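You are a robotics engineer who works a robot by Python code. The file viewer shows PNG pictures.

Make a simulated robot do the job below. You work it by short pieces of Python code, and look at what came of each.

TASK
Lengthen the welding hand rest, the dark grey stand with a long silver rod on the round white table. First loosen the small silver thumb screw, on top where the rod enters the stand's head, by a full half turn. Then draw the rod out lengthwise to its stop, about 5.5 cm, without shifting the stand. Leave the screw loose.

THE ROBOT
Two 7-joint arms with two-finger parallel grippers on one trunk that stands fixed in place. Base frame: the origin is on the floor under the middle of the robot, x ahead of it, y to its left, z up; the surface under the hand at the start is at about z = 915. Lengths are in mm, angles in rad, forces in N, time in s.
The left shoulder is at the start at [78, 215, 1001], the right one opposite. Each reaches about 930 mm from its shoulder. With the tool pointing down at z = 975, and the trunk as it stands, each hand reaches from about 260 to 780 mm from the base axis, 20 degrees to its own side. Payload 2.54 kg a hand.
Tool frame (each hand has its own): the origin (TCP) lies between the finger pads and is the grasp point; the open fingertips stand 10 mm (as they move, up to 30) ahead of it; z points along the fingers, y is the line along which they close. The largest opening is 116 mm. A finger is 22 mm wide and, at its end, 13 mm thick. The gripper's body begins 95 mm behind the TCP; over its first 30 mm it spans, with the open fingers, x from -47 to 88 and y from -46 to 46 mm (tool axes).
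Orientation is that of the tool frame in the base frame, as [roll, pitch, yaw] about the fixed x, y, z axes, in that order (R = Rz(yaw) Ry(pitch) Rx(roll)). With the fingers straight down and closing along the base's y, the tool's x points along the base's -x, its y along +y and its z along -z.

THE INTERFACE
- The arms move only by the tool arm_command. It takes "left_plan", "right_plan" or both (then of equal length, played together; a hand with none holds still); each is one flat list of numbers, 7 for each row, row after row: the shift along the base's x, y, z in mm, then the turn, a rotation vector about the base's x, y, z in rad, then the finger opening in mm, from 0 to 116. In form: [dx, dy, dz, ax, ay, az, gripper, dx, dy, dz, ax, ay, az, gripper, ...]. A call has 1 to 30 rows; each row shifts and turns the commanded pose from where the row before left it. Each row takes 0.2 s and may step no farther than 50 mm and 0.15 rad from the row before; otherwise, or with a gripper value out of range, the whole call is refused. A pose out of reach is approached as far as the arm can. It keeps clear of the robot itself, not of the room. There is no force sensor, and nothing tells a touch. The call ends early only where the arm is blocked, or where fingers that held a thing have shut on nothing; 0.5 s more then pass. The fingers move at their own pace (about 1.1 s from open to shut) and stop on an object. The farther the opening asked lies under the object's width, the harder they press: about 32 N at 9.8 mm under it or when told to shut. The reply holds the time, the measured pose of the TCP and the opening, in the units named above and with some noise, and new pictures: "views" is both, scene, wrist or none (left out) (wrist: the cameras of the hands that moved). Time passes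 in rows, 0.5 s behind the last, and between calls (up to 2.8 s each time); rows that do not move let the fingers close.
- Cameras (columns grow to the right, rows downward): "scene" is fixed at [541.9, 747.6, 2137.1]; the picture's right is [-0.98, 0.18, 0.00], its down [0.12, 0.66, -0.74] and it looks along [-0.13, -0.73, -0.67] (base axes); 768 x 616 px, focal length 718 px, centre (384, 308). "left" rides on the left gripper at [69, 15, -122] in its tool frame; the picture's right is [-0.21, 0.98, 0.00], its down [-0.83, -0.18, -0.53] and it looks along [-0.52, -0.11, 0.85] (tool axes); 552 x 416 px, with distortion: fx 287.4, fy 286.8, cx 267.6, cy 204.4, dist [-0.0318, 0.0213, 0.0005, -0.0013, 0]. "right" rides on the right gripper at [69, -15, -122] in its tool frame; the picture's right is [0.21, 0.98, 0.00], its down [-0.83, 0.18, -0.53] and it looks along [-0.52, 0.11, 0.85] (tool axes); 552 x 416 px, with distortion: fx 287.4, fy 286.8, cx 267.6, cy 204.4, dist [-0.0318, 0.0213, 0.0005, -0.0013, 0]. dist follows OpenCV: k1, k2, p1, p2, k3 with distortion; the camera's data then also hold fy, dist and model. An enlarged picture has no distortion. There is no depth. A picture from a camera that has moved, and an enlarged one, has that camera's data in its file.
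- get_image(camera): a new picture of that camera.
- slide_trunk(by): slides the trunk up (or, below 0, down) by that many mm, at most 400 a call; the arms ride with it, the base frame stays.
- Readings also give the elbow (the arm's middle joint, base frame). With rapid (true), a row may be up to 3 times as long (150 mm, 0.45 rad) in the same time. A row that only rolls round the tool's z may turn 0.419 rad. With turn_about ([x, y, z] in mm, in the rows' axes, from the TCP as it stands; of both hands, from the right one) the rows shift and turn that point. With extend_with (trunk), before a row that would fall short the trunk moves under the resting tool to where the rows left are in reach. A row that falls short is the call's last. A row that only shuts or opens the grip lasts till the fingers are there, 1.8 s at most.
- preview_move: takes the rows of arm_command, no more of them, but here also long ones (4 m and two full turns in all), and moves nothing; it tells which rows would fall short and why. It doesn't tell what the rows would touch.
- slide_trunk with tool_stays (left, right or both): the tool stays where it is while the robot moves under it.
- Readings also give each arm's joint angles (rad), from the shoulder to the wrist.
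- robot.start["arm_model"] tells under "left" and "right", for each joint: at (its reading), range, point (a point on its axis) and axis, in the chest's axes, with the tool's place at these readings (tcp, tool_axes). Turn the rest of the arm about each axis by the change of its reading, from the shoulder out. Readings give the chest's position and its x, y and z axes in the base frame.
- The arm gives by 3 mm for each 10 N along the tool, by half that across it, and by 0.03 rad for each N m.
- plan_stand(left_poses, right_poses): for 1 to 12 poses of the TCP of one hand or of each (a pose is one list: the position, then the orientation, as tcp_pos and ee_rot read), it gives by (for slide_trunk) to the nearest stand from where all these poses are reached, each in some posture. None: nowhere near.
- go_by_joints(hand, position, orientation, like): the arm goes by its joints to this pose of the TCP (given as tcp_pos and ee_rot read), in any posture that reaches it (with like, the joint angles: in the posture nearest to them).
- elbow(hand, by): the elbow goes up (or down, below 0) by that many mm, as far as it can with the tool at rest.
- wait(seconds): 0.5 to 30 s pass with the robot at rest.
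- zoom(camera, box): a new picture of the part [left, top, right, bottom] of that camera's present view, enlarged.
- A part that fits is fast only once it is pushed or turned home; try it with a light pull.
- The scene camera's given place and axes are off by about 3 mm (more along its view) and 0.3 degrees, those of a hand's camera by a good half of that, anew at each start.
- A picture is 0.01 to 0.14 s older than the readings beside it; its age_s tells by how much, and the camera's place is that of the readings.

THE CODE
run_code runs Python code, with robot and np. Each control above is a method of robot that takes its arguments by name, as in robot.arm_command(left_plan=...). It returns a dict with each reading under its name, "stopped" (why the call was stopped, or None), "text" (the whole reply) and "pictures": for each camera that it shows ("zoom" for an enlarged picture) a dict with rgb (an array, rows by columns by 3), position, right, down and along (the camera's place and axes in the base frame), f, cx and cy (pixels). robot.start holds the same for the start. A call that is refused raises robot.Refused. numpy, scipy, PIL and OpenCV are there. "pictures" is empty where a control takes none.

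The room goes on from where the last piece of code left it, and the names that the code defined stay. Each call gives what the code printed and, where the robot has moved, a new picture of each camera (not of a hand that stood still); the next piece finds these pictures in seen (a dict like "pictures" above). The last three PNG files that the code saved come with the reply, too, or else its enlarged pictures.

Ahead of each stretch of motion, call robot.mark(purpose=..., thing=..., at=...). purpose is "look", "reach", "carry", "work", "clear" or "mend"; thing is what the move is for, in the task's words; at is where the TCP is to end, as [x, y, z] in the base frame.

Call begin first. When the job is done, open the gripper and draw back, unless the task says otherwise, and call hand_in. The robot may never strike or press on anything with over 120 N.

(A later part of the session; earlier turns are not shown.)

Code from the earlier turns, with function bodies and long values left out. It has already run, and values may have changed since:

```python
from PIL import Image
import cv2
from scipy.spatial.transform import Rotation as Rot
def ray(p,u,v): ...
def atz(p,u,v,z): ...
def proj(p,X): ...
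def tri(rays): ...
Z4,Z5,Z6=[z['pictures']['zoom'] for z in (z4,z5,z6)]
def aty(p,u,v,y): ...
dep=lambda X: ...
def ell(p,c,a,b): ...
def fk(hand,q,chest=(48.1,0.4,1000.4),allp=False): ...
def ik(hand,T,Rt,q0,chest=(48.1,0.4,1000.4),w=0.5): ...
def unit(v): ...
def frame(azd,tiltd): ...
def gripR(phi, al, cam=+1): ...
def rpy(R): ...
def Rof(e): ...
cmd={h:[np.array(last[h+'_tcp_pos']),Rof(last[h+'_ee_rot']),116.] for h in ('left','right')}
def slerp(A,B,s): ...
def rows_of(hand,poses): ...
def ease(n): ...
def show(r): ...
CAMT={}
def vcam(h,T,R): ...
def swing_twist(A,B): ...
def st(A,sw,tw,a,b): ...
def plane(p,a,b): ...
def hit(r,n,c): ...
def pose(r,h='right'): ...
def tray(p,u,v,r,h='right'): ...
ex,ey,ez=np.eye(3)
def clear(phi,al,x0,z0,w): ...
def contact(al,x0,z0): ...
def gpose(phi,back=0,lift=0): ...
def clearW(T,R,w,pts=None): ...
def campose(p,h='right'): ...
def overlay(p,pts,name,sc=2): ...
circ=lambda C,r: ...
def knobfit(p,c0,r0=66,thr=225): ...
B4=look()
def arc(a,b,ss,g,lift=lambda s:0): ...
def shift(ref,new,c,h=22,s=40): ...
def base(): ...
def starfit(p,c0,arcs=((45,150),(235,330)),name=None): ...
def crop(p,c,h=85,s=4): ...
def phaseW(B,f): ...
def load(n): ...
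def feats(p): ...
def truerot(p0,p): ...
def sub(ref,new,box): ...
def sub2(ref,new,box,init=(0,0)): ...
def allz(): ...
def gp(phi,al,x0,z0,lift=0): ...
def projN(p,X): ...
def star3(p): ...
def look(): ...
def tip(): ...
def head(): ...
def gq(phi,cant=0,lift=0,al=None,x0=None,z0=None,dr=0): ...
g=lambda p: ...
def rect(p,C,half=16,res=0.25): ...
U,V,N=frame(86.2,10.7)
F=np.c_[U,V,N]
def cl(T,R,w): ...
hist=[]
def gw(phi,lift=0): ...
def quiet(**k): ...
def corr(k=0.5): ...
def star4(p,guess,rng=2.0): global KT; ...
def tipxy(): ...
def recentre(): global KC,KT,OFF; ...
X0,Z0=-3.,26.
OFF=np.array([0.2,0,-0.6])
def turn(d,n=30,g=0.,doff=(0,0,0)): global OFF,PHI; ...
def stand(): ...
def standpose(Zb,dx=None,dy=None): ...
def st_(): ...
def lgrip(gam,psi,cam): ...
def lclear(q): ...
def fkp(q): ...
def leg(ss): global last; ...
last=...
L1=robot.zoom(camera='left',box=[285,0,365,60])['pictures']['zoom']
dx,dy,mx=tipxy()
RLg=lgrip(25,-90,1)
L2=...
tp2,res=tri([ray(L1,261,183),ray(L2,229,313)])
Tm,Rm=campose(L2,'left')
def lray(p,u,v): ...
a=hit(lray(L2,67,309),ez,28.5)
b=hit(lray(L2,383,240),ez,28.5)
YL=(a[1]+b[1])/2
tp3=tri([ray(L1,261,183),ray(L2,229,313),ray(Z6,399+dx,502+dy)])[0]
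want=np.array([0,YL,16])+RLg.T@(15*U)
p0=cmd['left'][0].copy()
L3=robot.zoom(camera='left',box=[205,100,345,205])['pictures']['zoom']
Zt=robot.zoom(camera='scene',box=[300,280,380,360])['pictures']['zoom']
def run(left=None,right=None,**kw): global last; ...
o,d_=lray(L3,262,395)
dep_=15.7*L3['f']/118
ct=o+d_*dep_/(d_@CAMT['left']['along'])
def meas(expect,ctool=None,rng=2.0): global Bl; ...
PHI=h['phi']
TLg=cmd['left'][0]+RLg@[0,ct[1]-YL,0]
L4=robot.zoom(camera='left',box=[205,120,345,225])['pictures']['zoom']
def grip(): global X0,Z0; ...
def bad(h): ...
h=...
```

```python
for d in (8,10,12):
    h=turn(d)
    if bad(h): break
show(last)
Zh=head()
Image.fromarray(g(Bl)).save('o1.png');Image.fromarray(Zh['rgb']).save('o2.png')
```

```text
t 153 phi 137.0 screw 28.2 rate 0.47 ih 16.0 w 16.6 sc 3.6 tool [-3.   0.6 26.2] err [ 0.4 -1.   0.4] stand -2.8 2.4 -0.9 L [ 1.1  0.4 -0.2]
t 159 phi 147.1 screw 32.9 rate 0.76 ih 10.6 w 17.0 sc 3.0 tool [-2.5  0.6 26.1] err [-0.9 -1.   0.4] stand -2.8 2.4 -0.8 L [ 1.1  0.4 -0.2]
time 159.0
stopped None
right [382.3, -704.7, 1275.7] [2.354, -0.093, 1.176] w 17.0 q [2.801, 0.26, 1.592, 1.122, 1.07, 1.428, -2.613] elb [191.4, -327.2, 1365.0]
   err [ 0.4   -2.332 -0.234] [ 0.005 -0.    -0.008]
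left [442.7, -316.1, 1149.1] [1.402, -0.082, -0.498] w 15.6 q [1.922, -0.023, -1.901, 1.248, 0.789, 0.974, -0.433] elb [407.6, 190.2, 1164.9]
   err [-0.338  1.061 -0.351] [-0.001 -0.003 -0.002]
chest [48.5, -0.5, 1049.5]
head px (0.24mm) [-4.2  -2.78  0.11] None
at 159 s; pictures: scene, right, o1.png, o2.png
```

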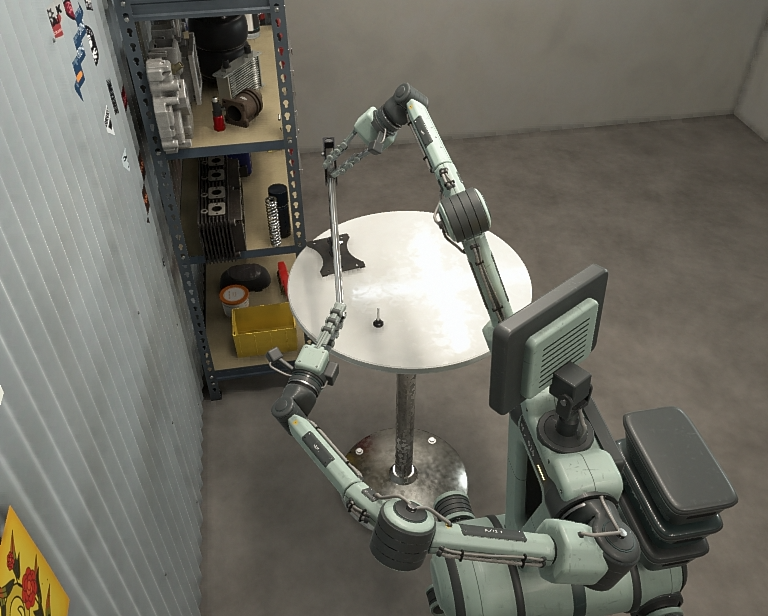

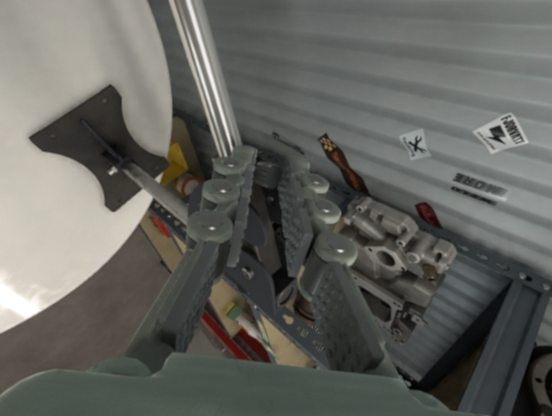

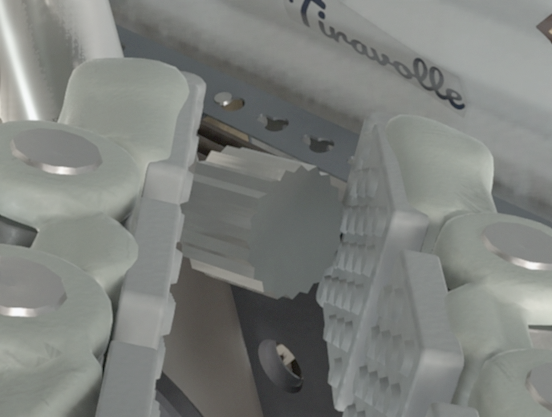

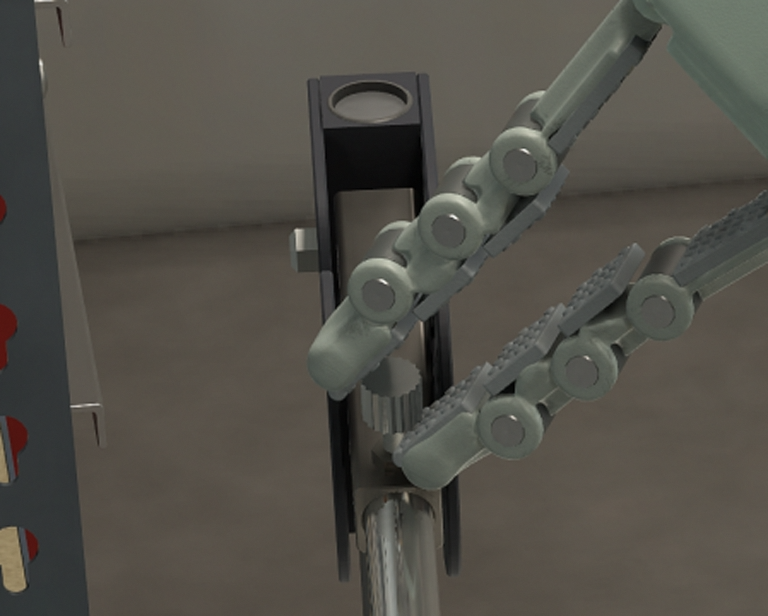

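```python
h=turn(13,n=15)
show(last)
Image.fromarray(np.hstack([g(hist[-2]['B']),g(Bl)])).save('o1.png')
```

```text
t 162 phi 160.1 screw 45.1 rate 3.71 ih 9.9 w 17.0 sc 3.2 tool [-2.5  0.6 26.3] err [-1.6 -0.1  0.3] stand -2.8 2.3 -0.8 L [ 1.   0.4 -0.2]
time 162.3
stopped None
right [382.3, -707.5, 1277.1] [2.399, -0.087, 1.396] w 17.0 q [2.833, 0.412, 1.634, 0.887, 1.021, 1.607, -2.693] elb [175.5, -374.7, 1350.0]
   err [ 1.    -1.232  0.466] [ 0.009  0.004 -0.008]
left [442.7, -316.2, 1149.1] [1.402, -0.082, -0.498] w 15.6 q [1.922, -0.023, -1.901, 1.25, 0.789, 0.974, -0.433] elb [407.6, 190.2, 1164.9]
   err [-0.338  0.961 -0.351] [-0.001 -0.003 -0.002]
chest [48.5, -0.5, 1049.5]
at 162 s; pictures: scene, right, o1.png
```

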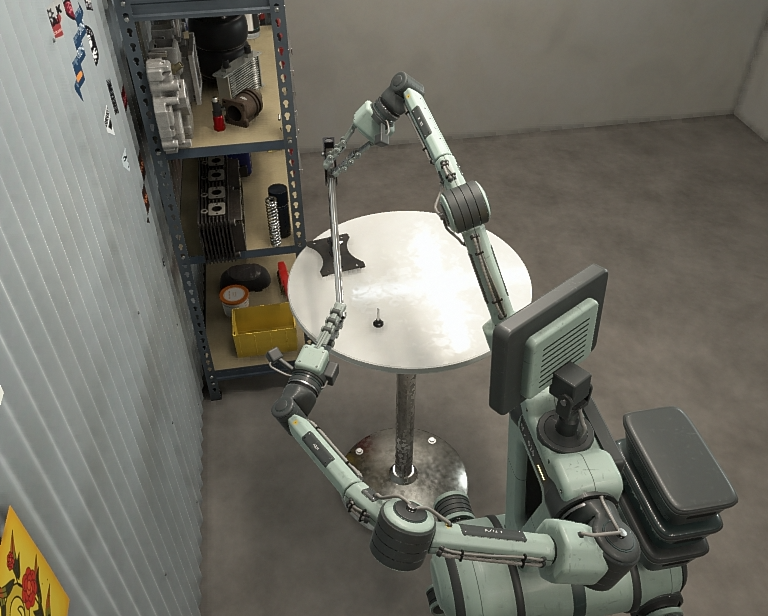

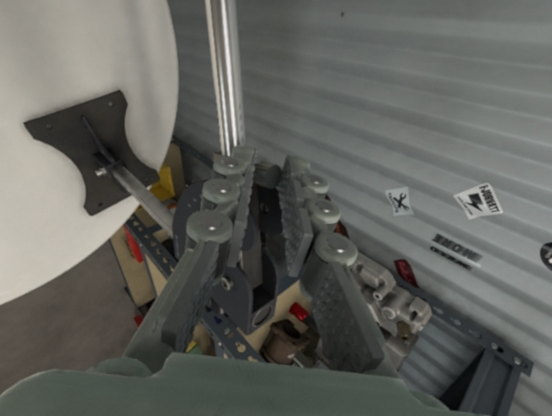

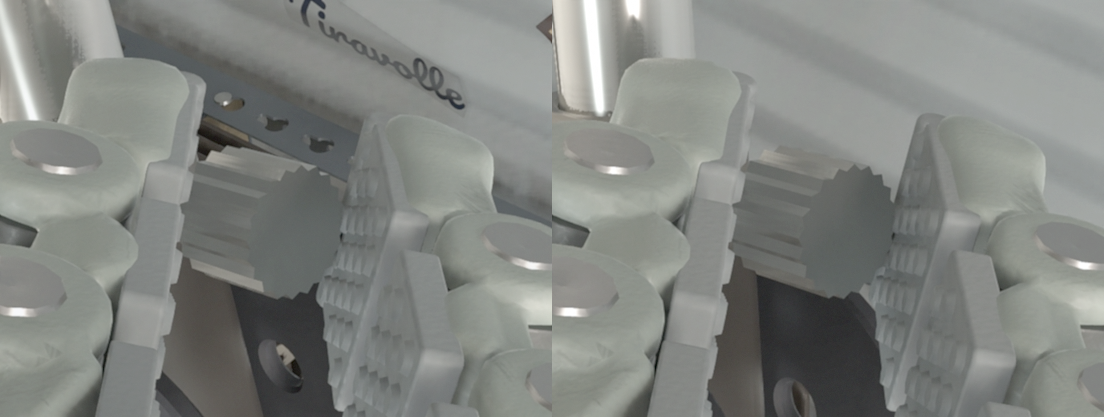

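```python
def back(to):
    global PHI
    a=PHI;P=[(*gw(a),25.)]
    for s in ease(14):
        T,R=gw(a+(to-a)*s);P.append((T-4*np.sin(np.pi*s)**0.5*R[:,2] if s<0.999 else T,R,25.))
    robot.mark(purpose='reach',thing='small silver thumb screw',at=[float(x) for x in P[-1][0]])
    run(right=P);PHI=to
    h=meas(hist[-1]['rel'],[X0,0.65,Z0],3);print('fingers',shift(B4,Bl,(175,105),35,65),shift(B4,Bl,(395,270),30,70));return h
h=back(80.)
```

```text
time 166.1
stopped None
right [398.3, -691.1, 1274.9] [2.219, -0.255, 0.036] w 25.5 q [2.236, -0.11, 1.248, 1.464, 1.14, 1.04, -1.531] elb [349.1, -194.4, 1271.8]
   err [ 1.6   -1.732  1.566] [-0.001 -0.005 -0.002]
left [442.7, -316.2, 1148.9] [1.403, -0.081, -0.497] w 15.6 q [1.922, -0.023, -1.901, 1.248, 0.787, 0.974, -0.433] elb [406.8, 186.9, 1162.6]
   err [-0.338  0.961 -0.551] [ 0.    -0.003 -0.001]
chest [47.6, -0.7, 1049.6]
t 166 phi 79.6 screw 45.1 rate 0.00 ih 0.3 w 25.5 sc 5.4 tool [-4.3 -0.  26.8] err [-1.4 -2.7  1.5] stand -2.8 2.3 -0.9 L [ 1.   0.4 -0.4]
fingers (-60, -18, 0.64) (53, 5, 0.71)
at 166 s; pictures: scene, right, 291_zoom.png, 292_zoom.png
```

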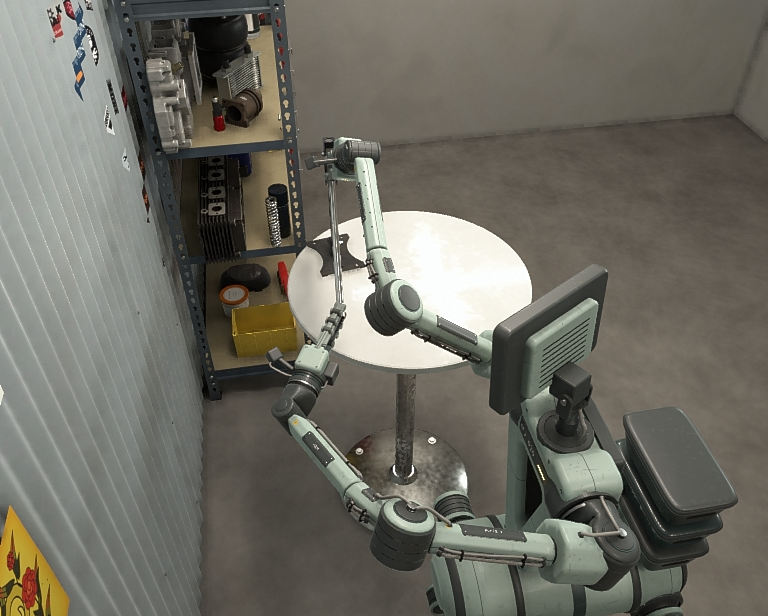

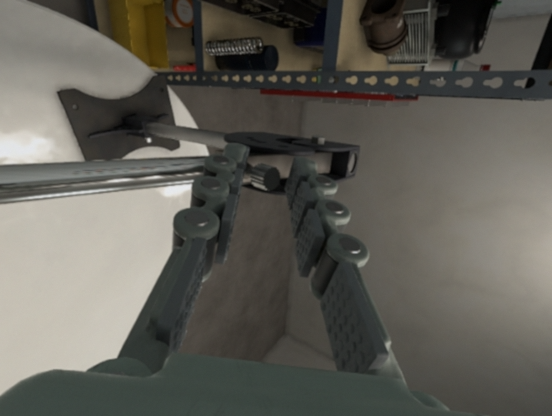

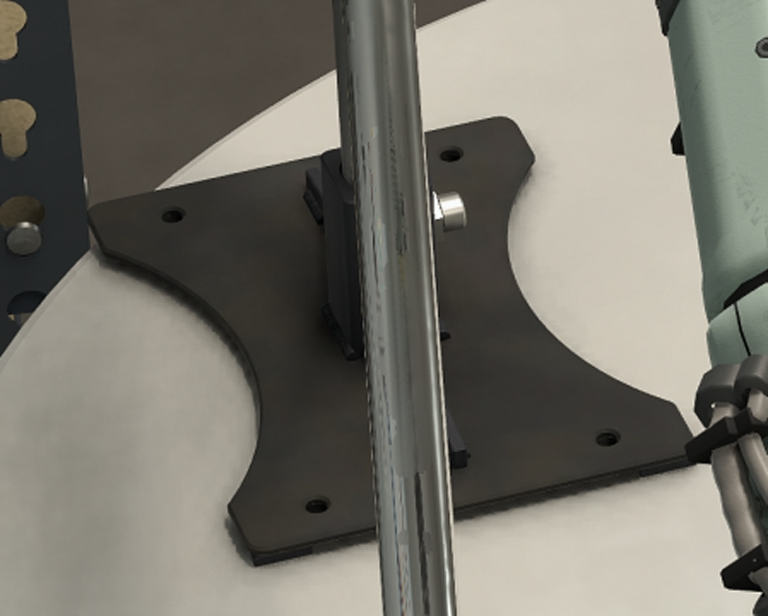

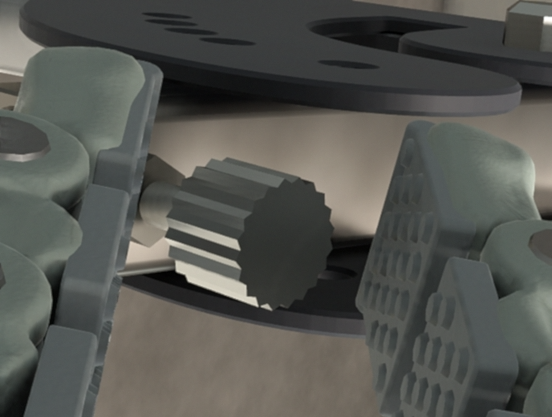

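```python
def sweep(d,n=18,doff=(0,-1,0.4)):
    global PHI,OFF
    o=OFF.copy();P=[]
    for s in ease(n):
        OFF=o+np.array(doff)*s;P.append((*gw(PHI+d*s),0.))
    quiet(right=P);PHI+=d
    return meas(hist[-1]['rel']+d-6)
grip();h=sweep(80)
Image.fromarray(np.hstack([g(hist[-2]['B']),g(Bl)])).save('o1.png')
```

```text
t 167 phi 79.6 screw 45.3 rate 0.18 ih 0.5 w 16.9 sc 4.6 tool [-4.2  0.6 26.1] err [ 0.8  0.  -0.5] stand -2.8 2.3 -0.9 L [ 1.   0.4 -0.4]
t 171 phi 159.8 screw 124.1 rate 20.19 ih 17.1 w 16.9 sc 3.3 tool [-4.2  0.6 26. ] err [ 0.6  2.4 -0.9] stand -2.8 2.3 -0.9 L [ 1.1  0.2 -0.5]
at 171 s; pictures: scene, right, o1.png
```

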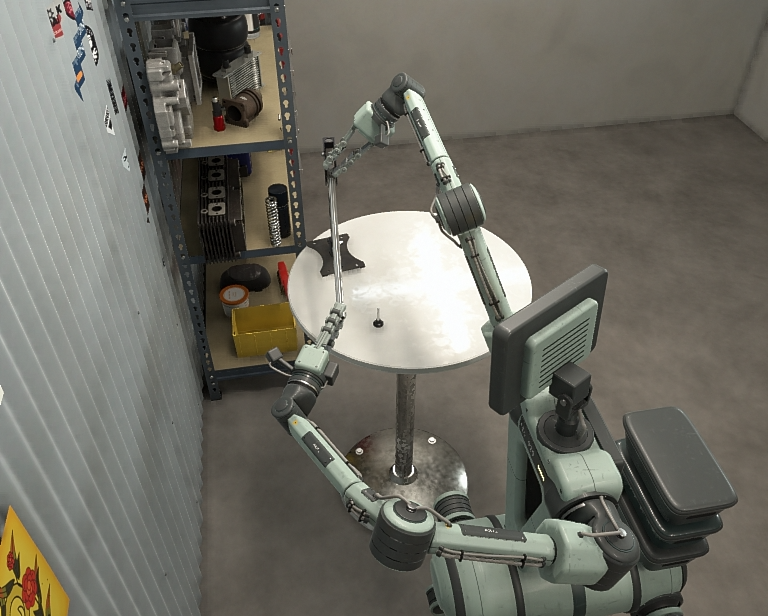

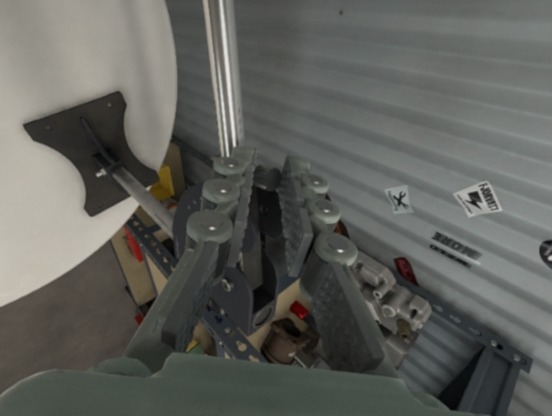

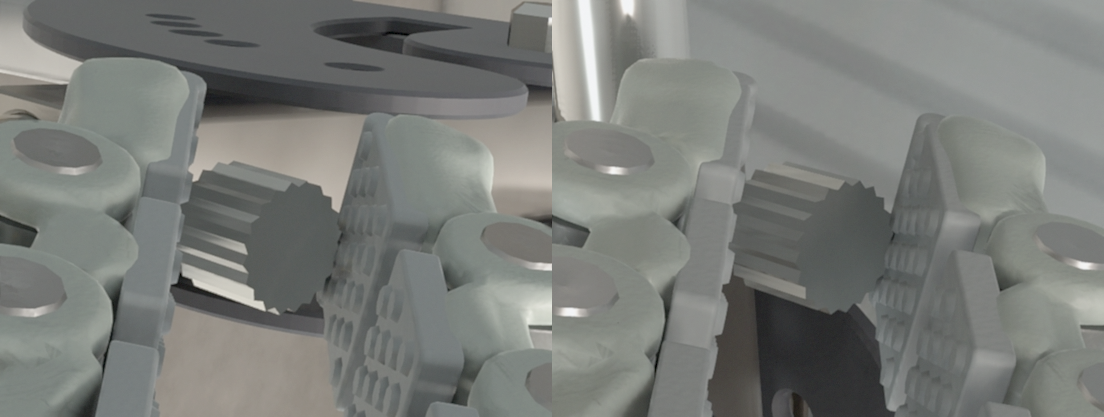

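```python
OFF=np.zeros(3)
h=back(80.)
if abs(h['c'][1]-0.65)<2.5 and h['sc']>3.5:
    grip();h=sweep(78)
Image.fromarray(np.hstack([g(hist[-2]['B']),g(Bl)])).save('o1.png')
ZH0=robot.zoom(camera='scene',box=[305,130,355,190])['pictures']['zoom'];Image.fromarray(ZH0['rgb']).save('o2.png')
L5=robot.zoom(camera='left',box=[205,120,345,225])['pictures']['zoom'];print('rod in left pads',sub2(L4,L5,(195,270,322,355)))
show(last)
```

```text
time 174.6
stopped None
right [396.8, -693.0, 1274.0] [2.221, -0.259, 0.036] w 25.2 q [2.229, -0.106, 1.237, 1.463, 1.15, 1.047, -1.532] elb [350.8, -195.8, 1267.2]
   err [-2.417 -2.527 -0.29 ] [ 0.001 -0.009 -0.002]
left [442.9, -316.2, 1148.8] [1.404, -0.081, -0.498] w 15.6 q [1.922, -0.023, -1.901, 1.248, 0.787, 0.974, -0.433] elb [408.8, 186.2, 1164.5]
   err [-0.138  0.961 -0.651] [ 0.001 -0.003 -0.002]
chest [47.8, -0.7, 1049.6]
t 175 phi 79.5 screw 123.3 rate -0.24 ih 6.6 w 25.2 sc 5.2 tool [-4.2 -0.2 26.4] err [-0.4  1.9  1.1] stand -2.8 2.3 -0.9 L [ 1.1  0.2 -0.5]
fingers (-59, -18, 0.66) (52, 5, 0.71)
t 176 phi 79.4 screw 123.2 rate -0.07 ih 6.6 w 17.3 sc 4.7 tool [-4.2  0.7 25.7] err [-1.  -1.1 -2.4] stand -2.8 2.3 -0.9 L [ 1.1  0.2 -0.5]
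t 180 phi 157.5 screw 198.2 rate 19.24 ih 3.6 w 17.3 sc 3.5 tool [-4.1  0.7 25.8] err [ 0.3 -0.4 -2.5] stand -2.8 2.3 -0.9 L [ 0.9  0.2 -0.7]
rod in left pads [-0.25  0.21  0.98]
time 179.8
stopped None
right [383.4, -706.2, 1276.6] [2.385, -0.086, 1.351] w 17.3 q [2.798, 0.37, 1.576, 0.955, 1.091, 1.592, -2.7] elb [184.4, -357.2, 1352.4]
   err [ 1.406 -1.433 -1.516] [ 0.006 -0.    -0.004]
left [442.9, -316.4, 1148.6] [1.401, -0.08, -0.496] w 15.6 q [1.922, -0.023, -1.899, 1.248, 0.787, 0.974, -0.431] elb [408.8, 186.2, 1164.5]
   err [-0.138  0.761 -0.851] [-0.001 -0.001 -0.   ]
chest [48.1, -0.8, 1049.4]
at 180 s; pictures: scene, o1.png, o2.png
```

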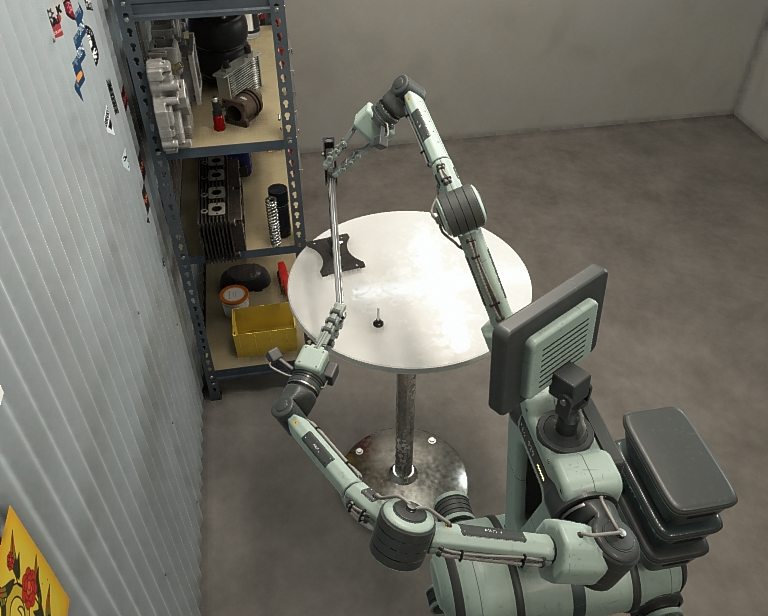

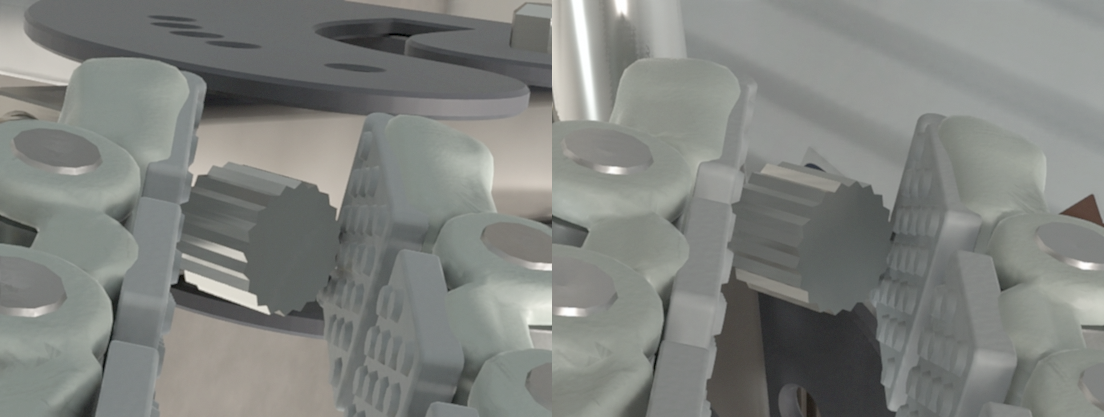

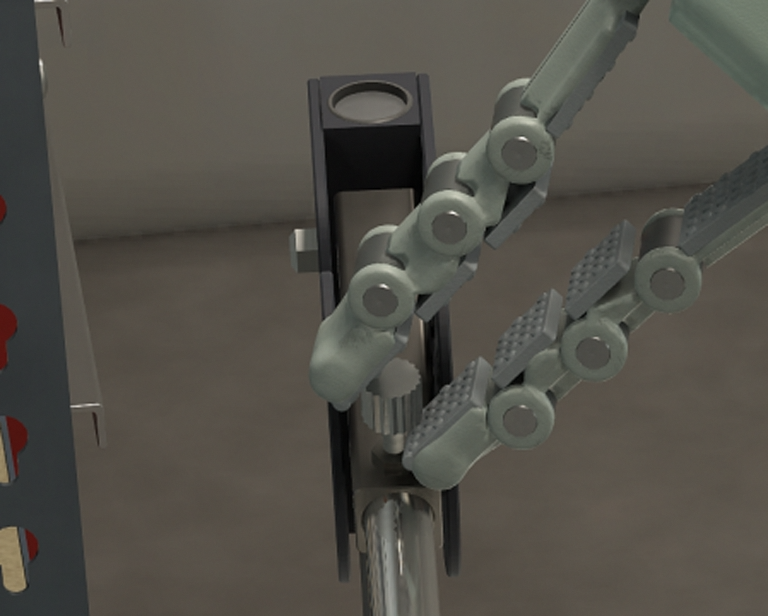

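```python
Ud=frame(84.95,11.2)[0];PL0=cmd['left'][0].copy();ML0=campose(L5,'left')[0];PULL=0.
def pull(to,n,g_=12.):
    global PULL
    quiet(left=[(PL0+Ud*(PULL+(to-PULL)*s),RLg,g_) for s in ease(n)]);PULL=to
    return pcheck()
def pcheck():
    global Lc,Zh
    Lc=robot.zoom(camera='left',box=[205,120,345,225])['pictures']['zoom']
    s=shift(L5,Lc,(258,312),45,55);m=campose(Lc,'left')[0]-ML0
    Zh=robot.zoom(camera='scene',box=[305,130,355,190])['pictures']['zoom']
    print('asked %.1f hand %.1f'%(PULL,m@Ud),'side',(m-Ud*(m@Ud)).round(1),'slip px',sub2(L5,Lc,(205,275,312,352),s[:2]),'head px',sub2(ZH0,Zh,(300,66,436,135)),'w',last['left_width'])
    return meas(hist[-1]['rel'])
robot.mark(purpose='work',thing='long silver rod',at=[float(x) for x in PL0+55*Ud])
pull(18,4)
Image.fromarray(np.hstack([L5['rgb'],Lc['rgb']])).save('o1.png');Image.fromarray(Zh['rgb']).save('o2.png')
```

```text
asked 18.0 hand 15.6 side [ 1.2 -0.   0.4] slip px [-0.32 -0.13  0.96] head px [ 0.05 -0.    1.  ] w 15.6
t 181 phi 157.5 screw 198.2 rate -0.01 ih 3.5 w 17.3 sc 3.5 tool [-4.1  0.7 25.8] err [ 0.3 -0.5 -2.5] stand -2.8 2.3 -0.9 L [-1.2  0.7 -1.8]
at 181 s; pictures: scene, left, o1.png, o2.png
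```

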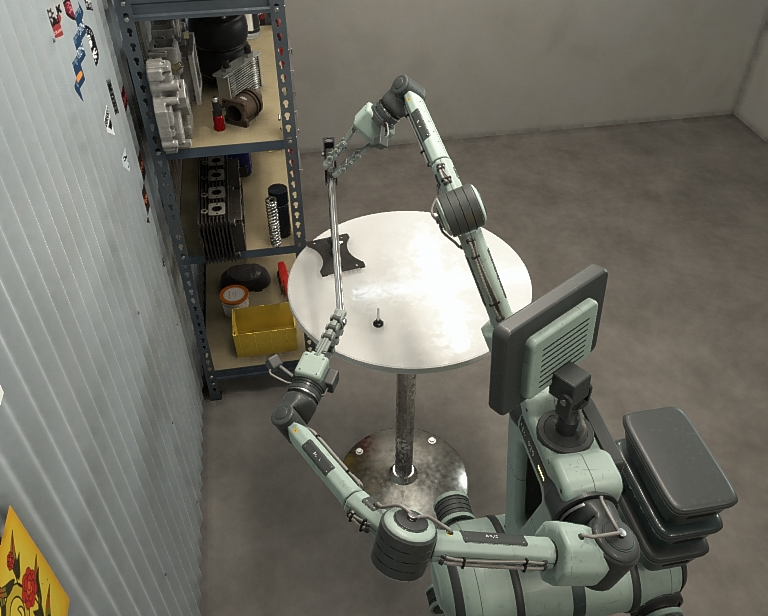

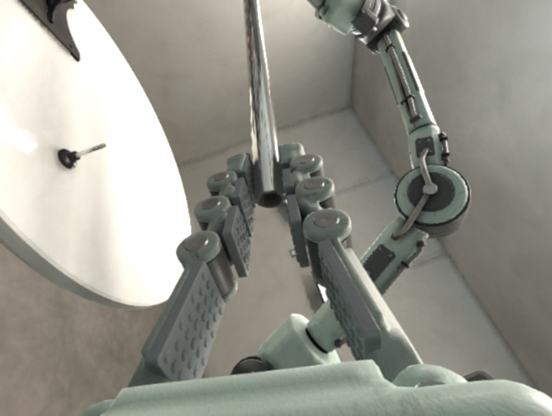

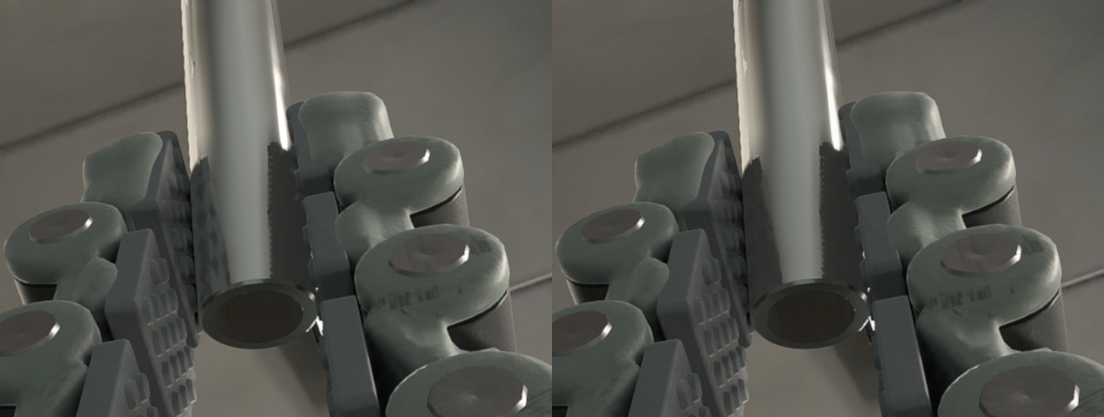

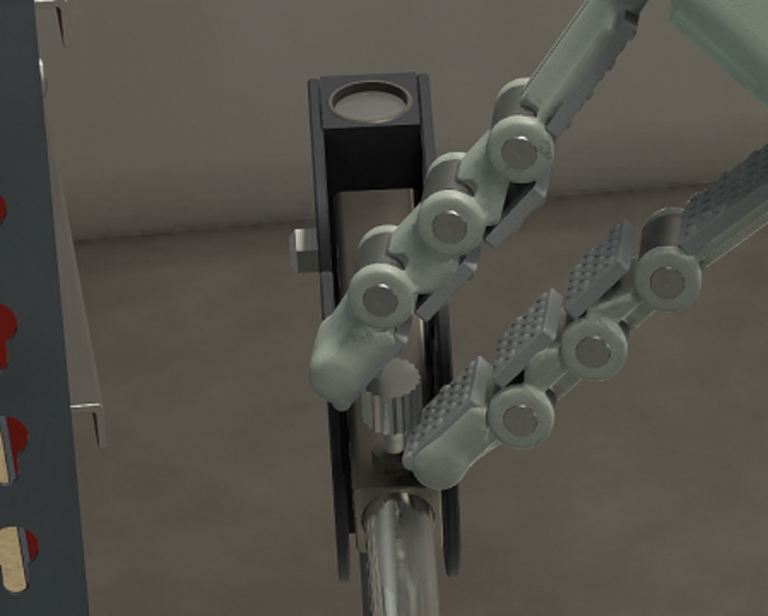

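```python
pull(55,7)
for to in (59,62,65):
    m=(campose(Lc,'left')[0]-ML0)@Ud;hd=sub2(ZH0,Zh,(300,66,436,135))
    if PULL-m>4.5 or hd is None or abs(hd[1])>1.0: break
    pull(to,3)
Image.fromarray(np.hstack([L5['rgb'],Lc['rgb']])).save('o1.png');Image.fromarray(Zh['rgb']).save('o2.png')
```

```text
asked 55.0 hand 53.7 side [0.  0.4 2. ] slip px [-0.4  -0.18  0.91] head px [0.21 0.11 1.  ] w 15.6
t 183 phi 157.4 screw 198.2 rate -0.02 ih 3.5 w 17.3 sc 3.5 tool [-4.1  0.7 25.8] err [ 0.3 -0.4 -2.4] stand -2.8 2.4 -0.9 L [-0.5  0.5 -0.4]
asked 59.0 hand 54.6 side [0.3 0.5 2.5] slip px [-0.47 -0.4   0.91] head px [0.29 0.2  1.  ] w 15.6
t 183 phi 157.4 screw 198.1 rate -0.02 ih 3.6 w 17.3 sc 3.6 tool [-4.2  0.7 25.9] err [ 1.3 -0.9 -1.1] stand -2.8 2.4 -0.9 L [-3.  -0.2  0.7]
asked 62.0 hand 57.4 side [-0.2  0.2  0.7] slip px [ -1.9  -12.36   0.8 ] head px [0.57 1.12 0.99] w 15.6
t 184 phi 157.6 screw 198.2 rate 0.11 ih 3.4 w 17.3 sc 3.5 tool [-4.2  0.7 25.9] err [ 1.4 -0.4 -2. ] stand -2.8 2.4 -0.9 L [-3.1  1.1 -0.6]
at 184 s; pictures: scene, left, o1.png, o2.png
```

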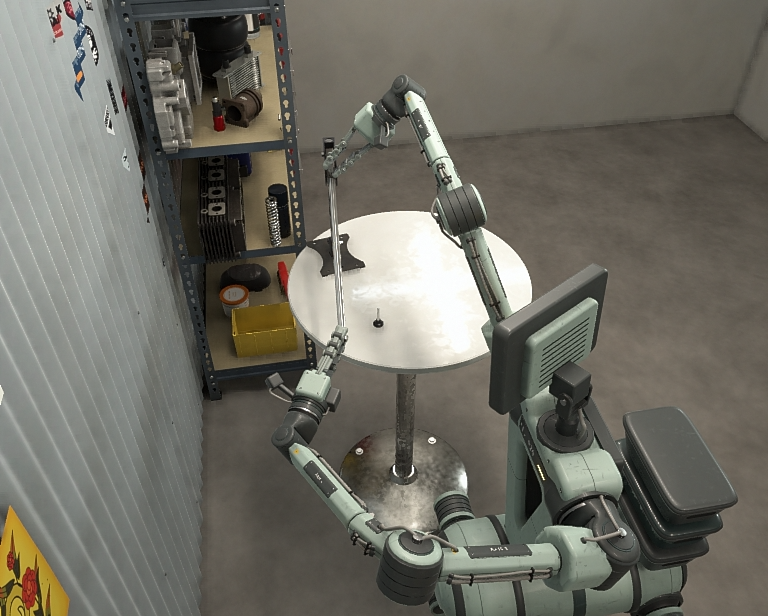

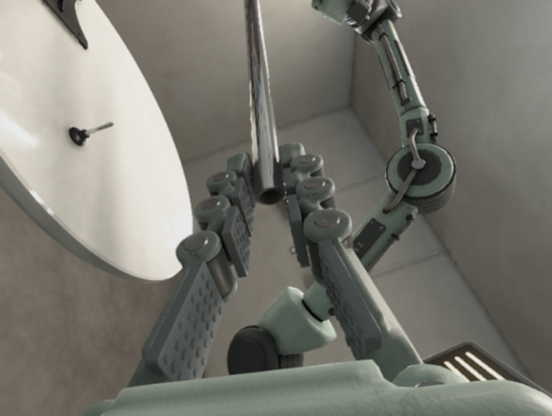

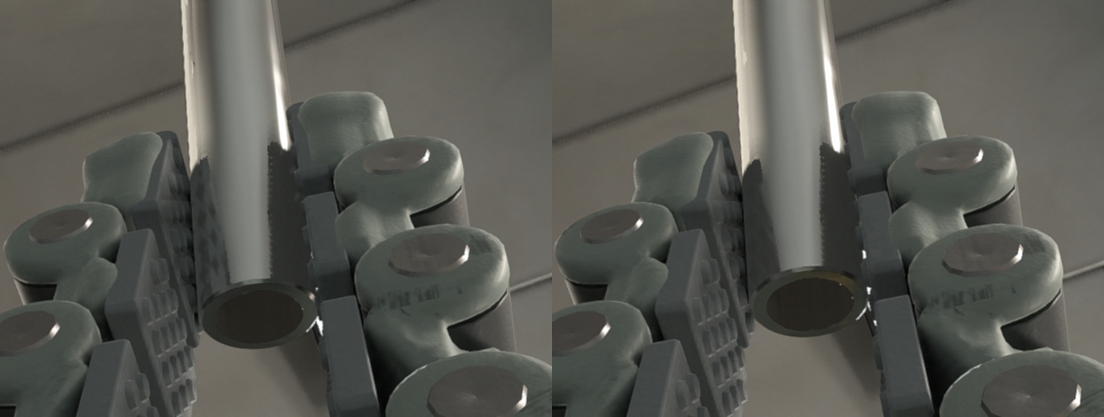

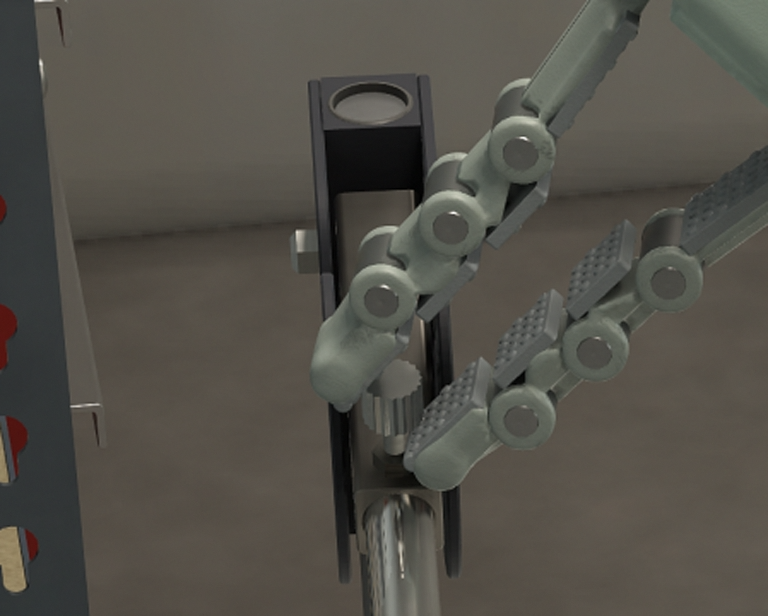

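```python
Tl,Rl,_=cmd['left'];Tr,Rr,_=cmd['right']
robot.mark(purpose='clear',thing='long silver rod and thumb screw',at=[float(x) for x in Tl-100*Rl[:,2]])
quiet(left=[(Tl,Rl,32.),(Tl,Rl,32.)],right=[(Tr,Rr,0.),(Tr,Rr,25.)])
h=pcheck();print('fingers',shift(B4,Bl,(175,105),35,65),shift(B4,Bl,(395,270),30,70),last['right_width'])
Image.fromarray(np.hstack([g(Bl),Lc['rgb']])).save('o1.png');Image.fromarray(Zh['rgb']).save('o2.png')
```

```text
asked 62.0 hand 60.3 side [0.9 0.5 3. ] slip px [ -7.28 -35.32   0.6 ] head px [0.16 0.71 0.99] w 31.9
t 186 phi 157.6 screw 198.1 rate -0.08 ih 3.4 w 25.4 sc 4.2 tool [-3.8  1.5 27.3] err [-0.   1.8 -2. ] stand -2.8 2.6 -0.8 L [-1.3 -0.6 -0.3]
fingers (-63, -12, 0.63) (69, 10, 0.84) 25.4
at 186 s; pictures: scene, right, left, o1.png, o2.png
```

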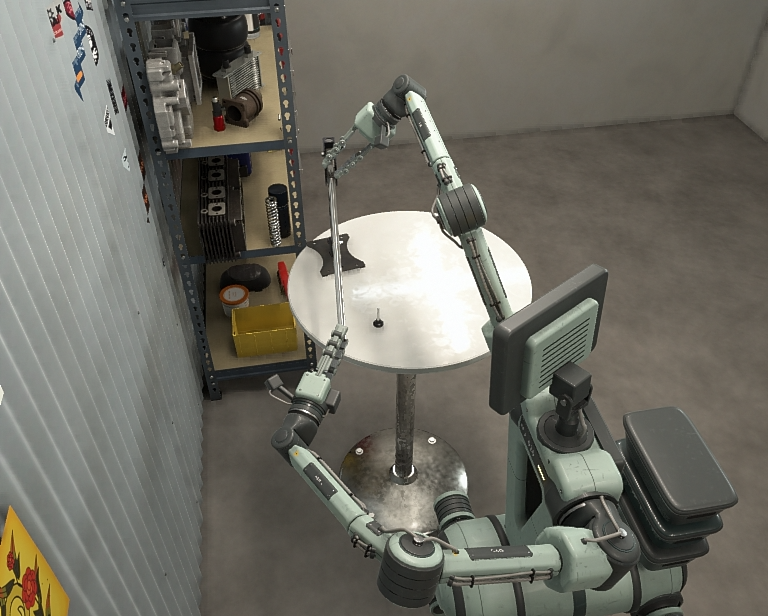

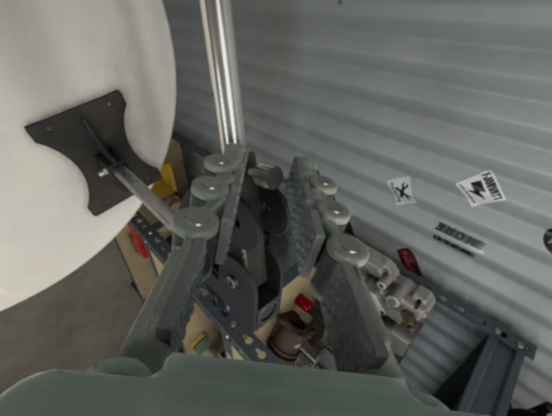

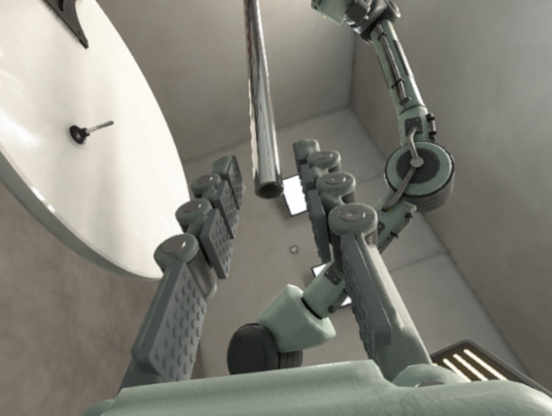

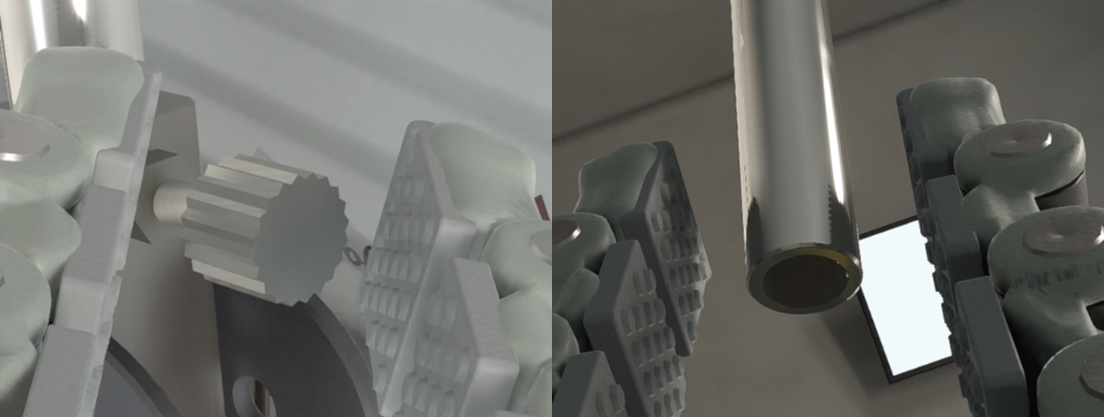

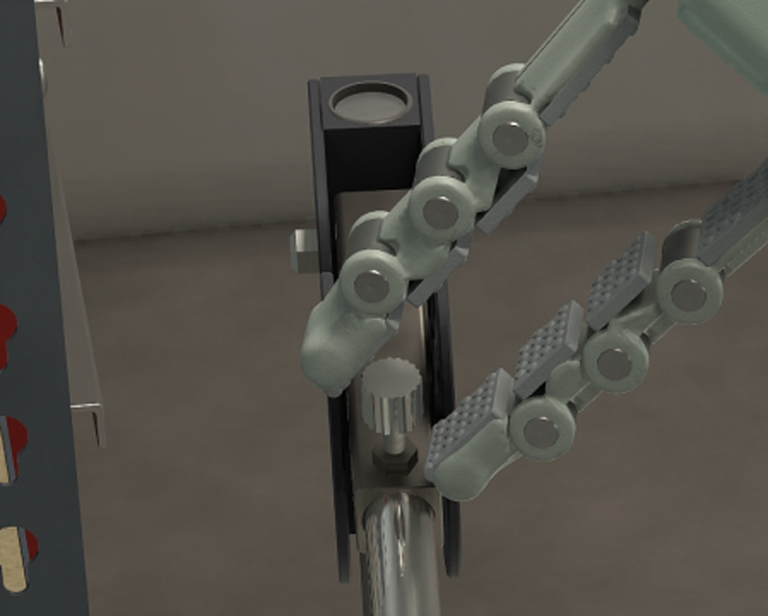

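```python
ss=ease(7);c_=Tr-75*Rr[:,2];e_=Tr-115*Rr[:,2]+[0,60,-10]
Pr=[((1-s)**2*Tr+2*s*(1-s)*c_+s*s*e_,Rr,25. if s<0.35 else 80.) for s in ss]
Pl=[(Tl-125*s*Rl[:,2],Rl,32. if s<0.35 else 80.) for s in ss]
print([min(cl(*p)) for p in Pr])
pv=robot.preview_move(left_plan=rows_of('left',Pl),right_plan=rows_of('right',Pr));print(pv['text'])
if 'every row' in pv['text']:
    robot.mark(purpose='clear',thing='welding hand rest',at=[float(x) for x in e_])
    run(left=Pl,right=Pr)
    Zf=robot.zoom(camera='scene',box=[320,312,365,352])['pictures']['zoom']
    a=cv2.cvtColor(Z6['rgb'],cv2.COLOR_RGB2GRAY)[440:548,330:470];b=cv2.cvtColor(Zf['rgb'],cv2.COLOR_RGB2GRAY)
    _,mx,_,l=cv2.minMaxLoc(cv2.matchTemplate(b,a,cv2.TM_CCOEFF_NORMED));uv=(l[0]+69,l[1]+62)
    t0_=hit(ray(Z6,399-33,502+49),ey,-315.5)
    X,res=tri([ray(Zf,*uv),(t0_,Ud)]);print('rod out by',(X-t0_)@Ud,res,mx)
    print(standpose(robot.zoom(camera='scene',box=[300,222,370,282])['pictures']['zoom']))
    Zh=robot.zoom(camera='scene',box=[305,130,355,190])['pictures']['zoom']
    Za=robot.zoom(camera='scene',box=[270,120,430,360])['pictures']['zoom']
    Image.fromarray(np.hstack([crop(Z4,(388,420),110,3),crop(Zh,(393,432),110,3)])).save('o1.png');Image.fromarray(Za['rgb']).save('o2.png')
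```

```text
[6.3, 18.8, 56.0, 72.8, 91.2, 106.2, 114.0]
every row is in reach
time 188.0
stopped None
right [303.4, -634.9, 1350.1] [2.382, -0.084, 1.352] w 80.0 q [2.937, 0.194, 1.468, 1.035, 1.011, 1.751, -2.693] elb [145.1, -302.4, 1382.8]
   err [ 0.006 -0.433 -1.316] [ 0.003 -0.003 -0.003]
left [508.4, -147.7, 1116.7] [1.403, -0.076, -0.496] w 80.1 q [1.901, 0.309, -2.025, 1.333, 0.67, 1.239, -0.403] elb [399.9, 303.5, 1152.6]
   err [-0.138  1.261  0.249] [0.003 0.001 0.   ]
chest [48.3, -0.1, 1050.4]
rod out by 55.43567955677408 [0.05060728731838161, 0.05060728731848411] 0.9745610952377319
{'x': -2.8, 'y': 2.6, 'yaw': -0.9, 'res': 0.2}
at 188 s; pictures: scene, right, left, o1.png, o2.png
```

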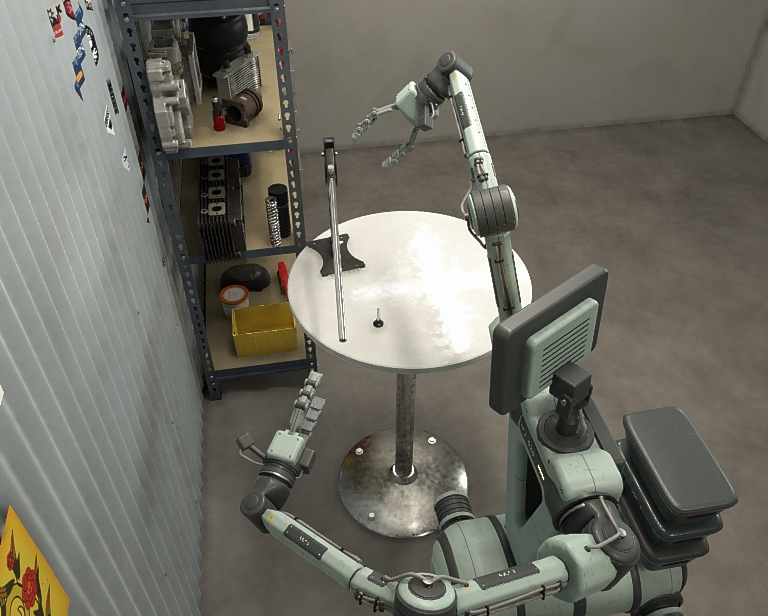

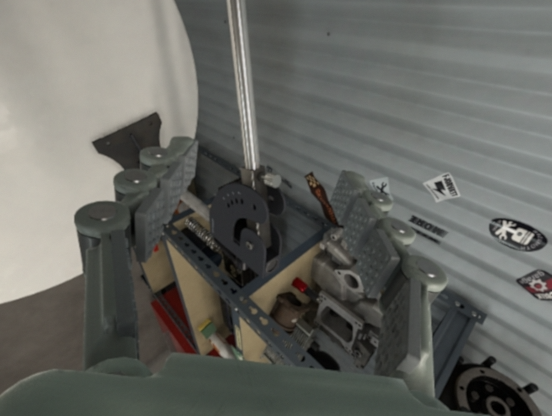

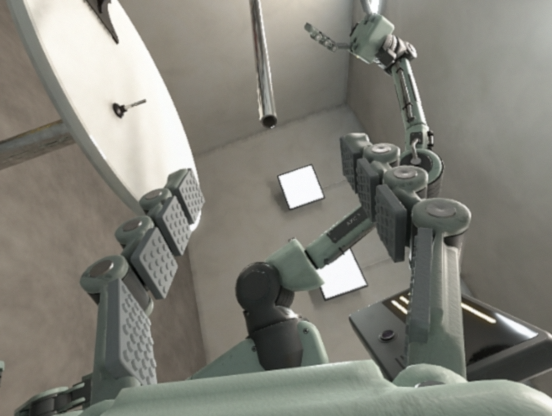

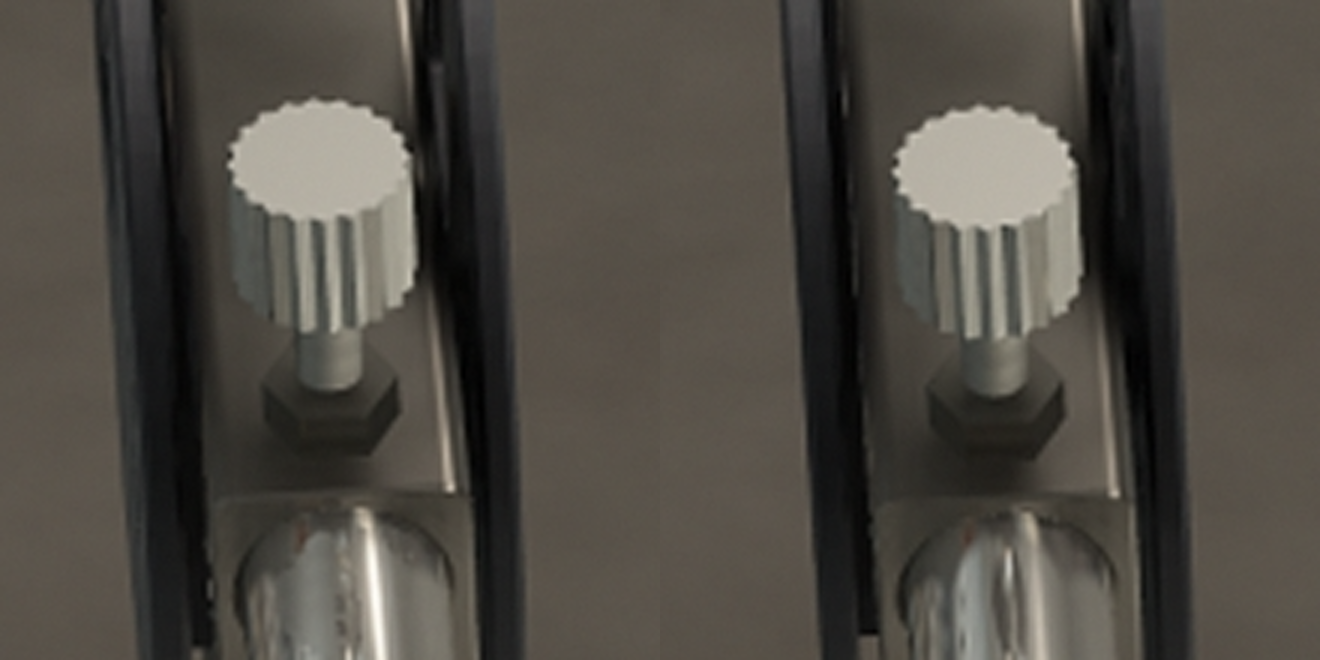

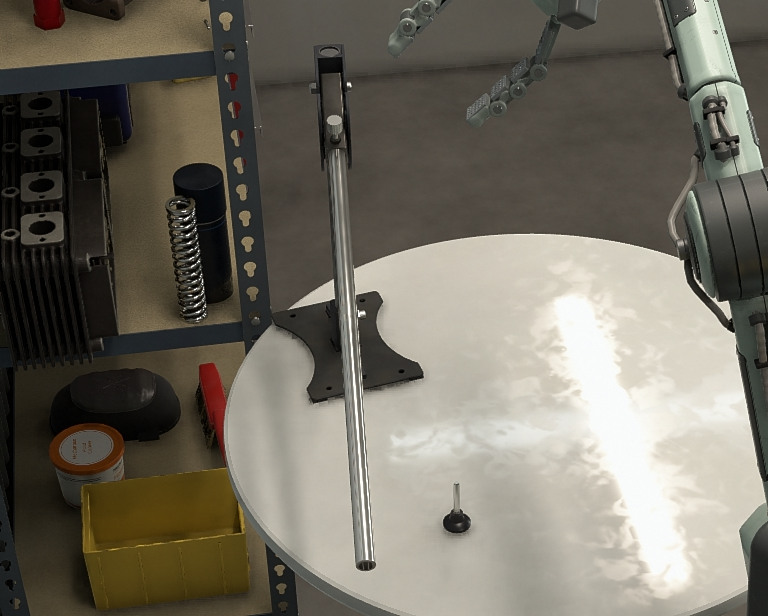

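Request:
hand_in()

```text
Handed in.
```

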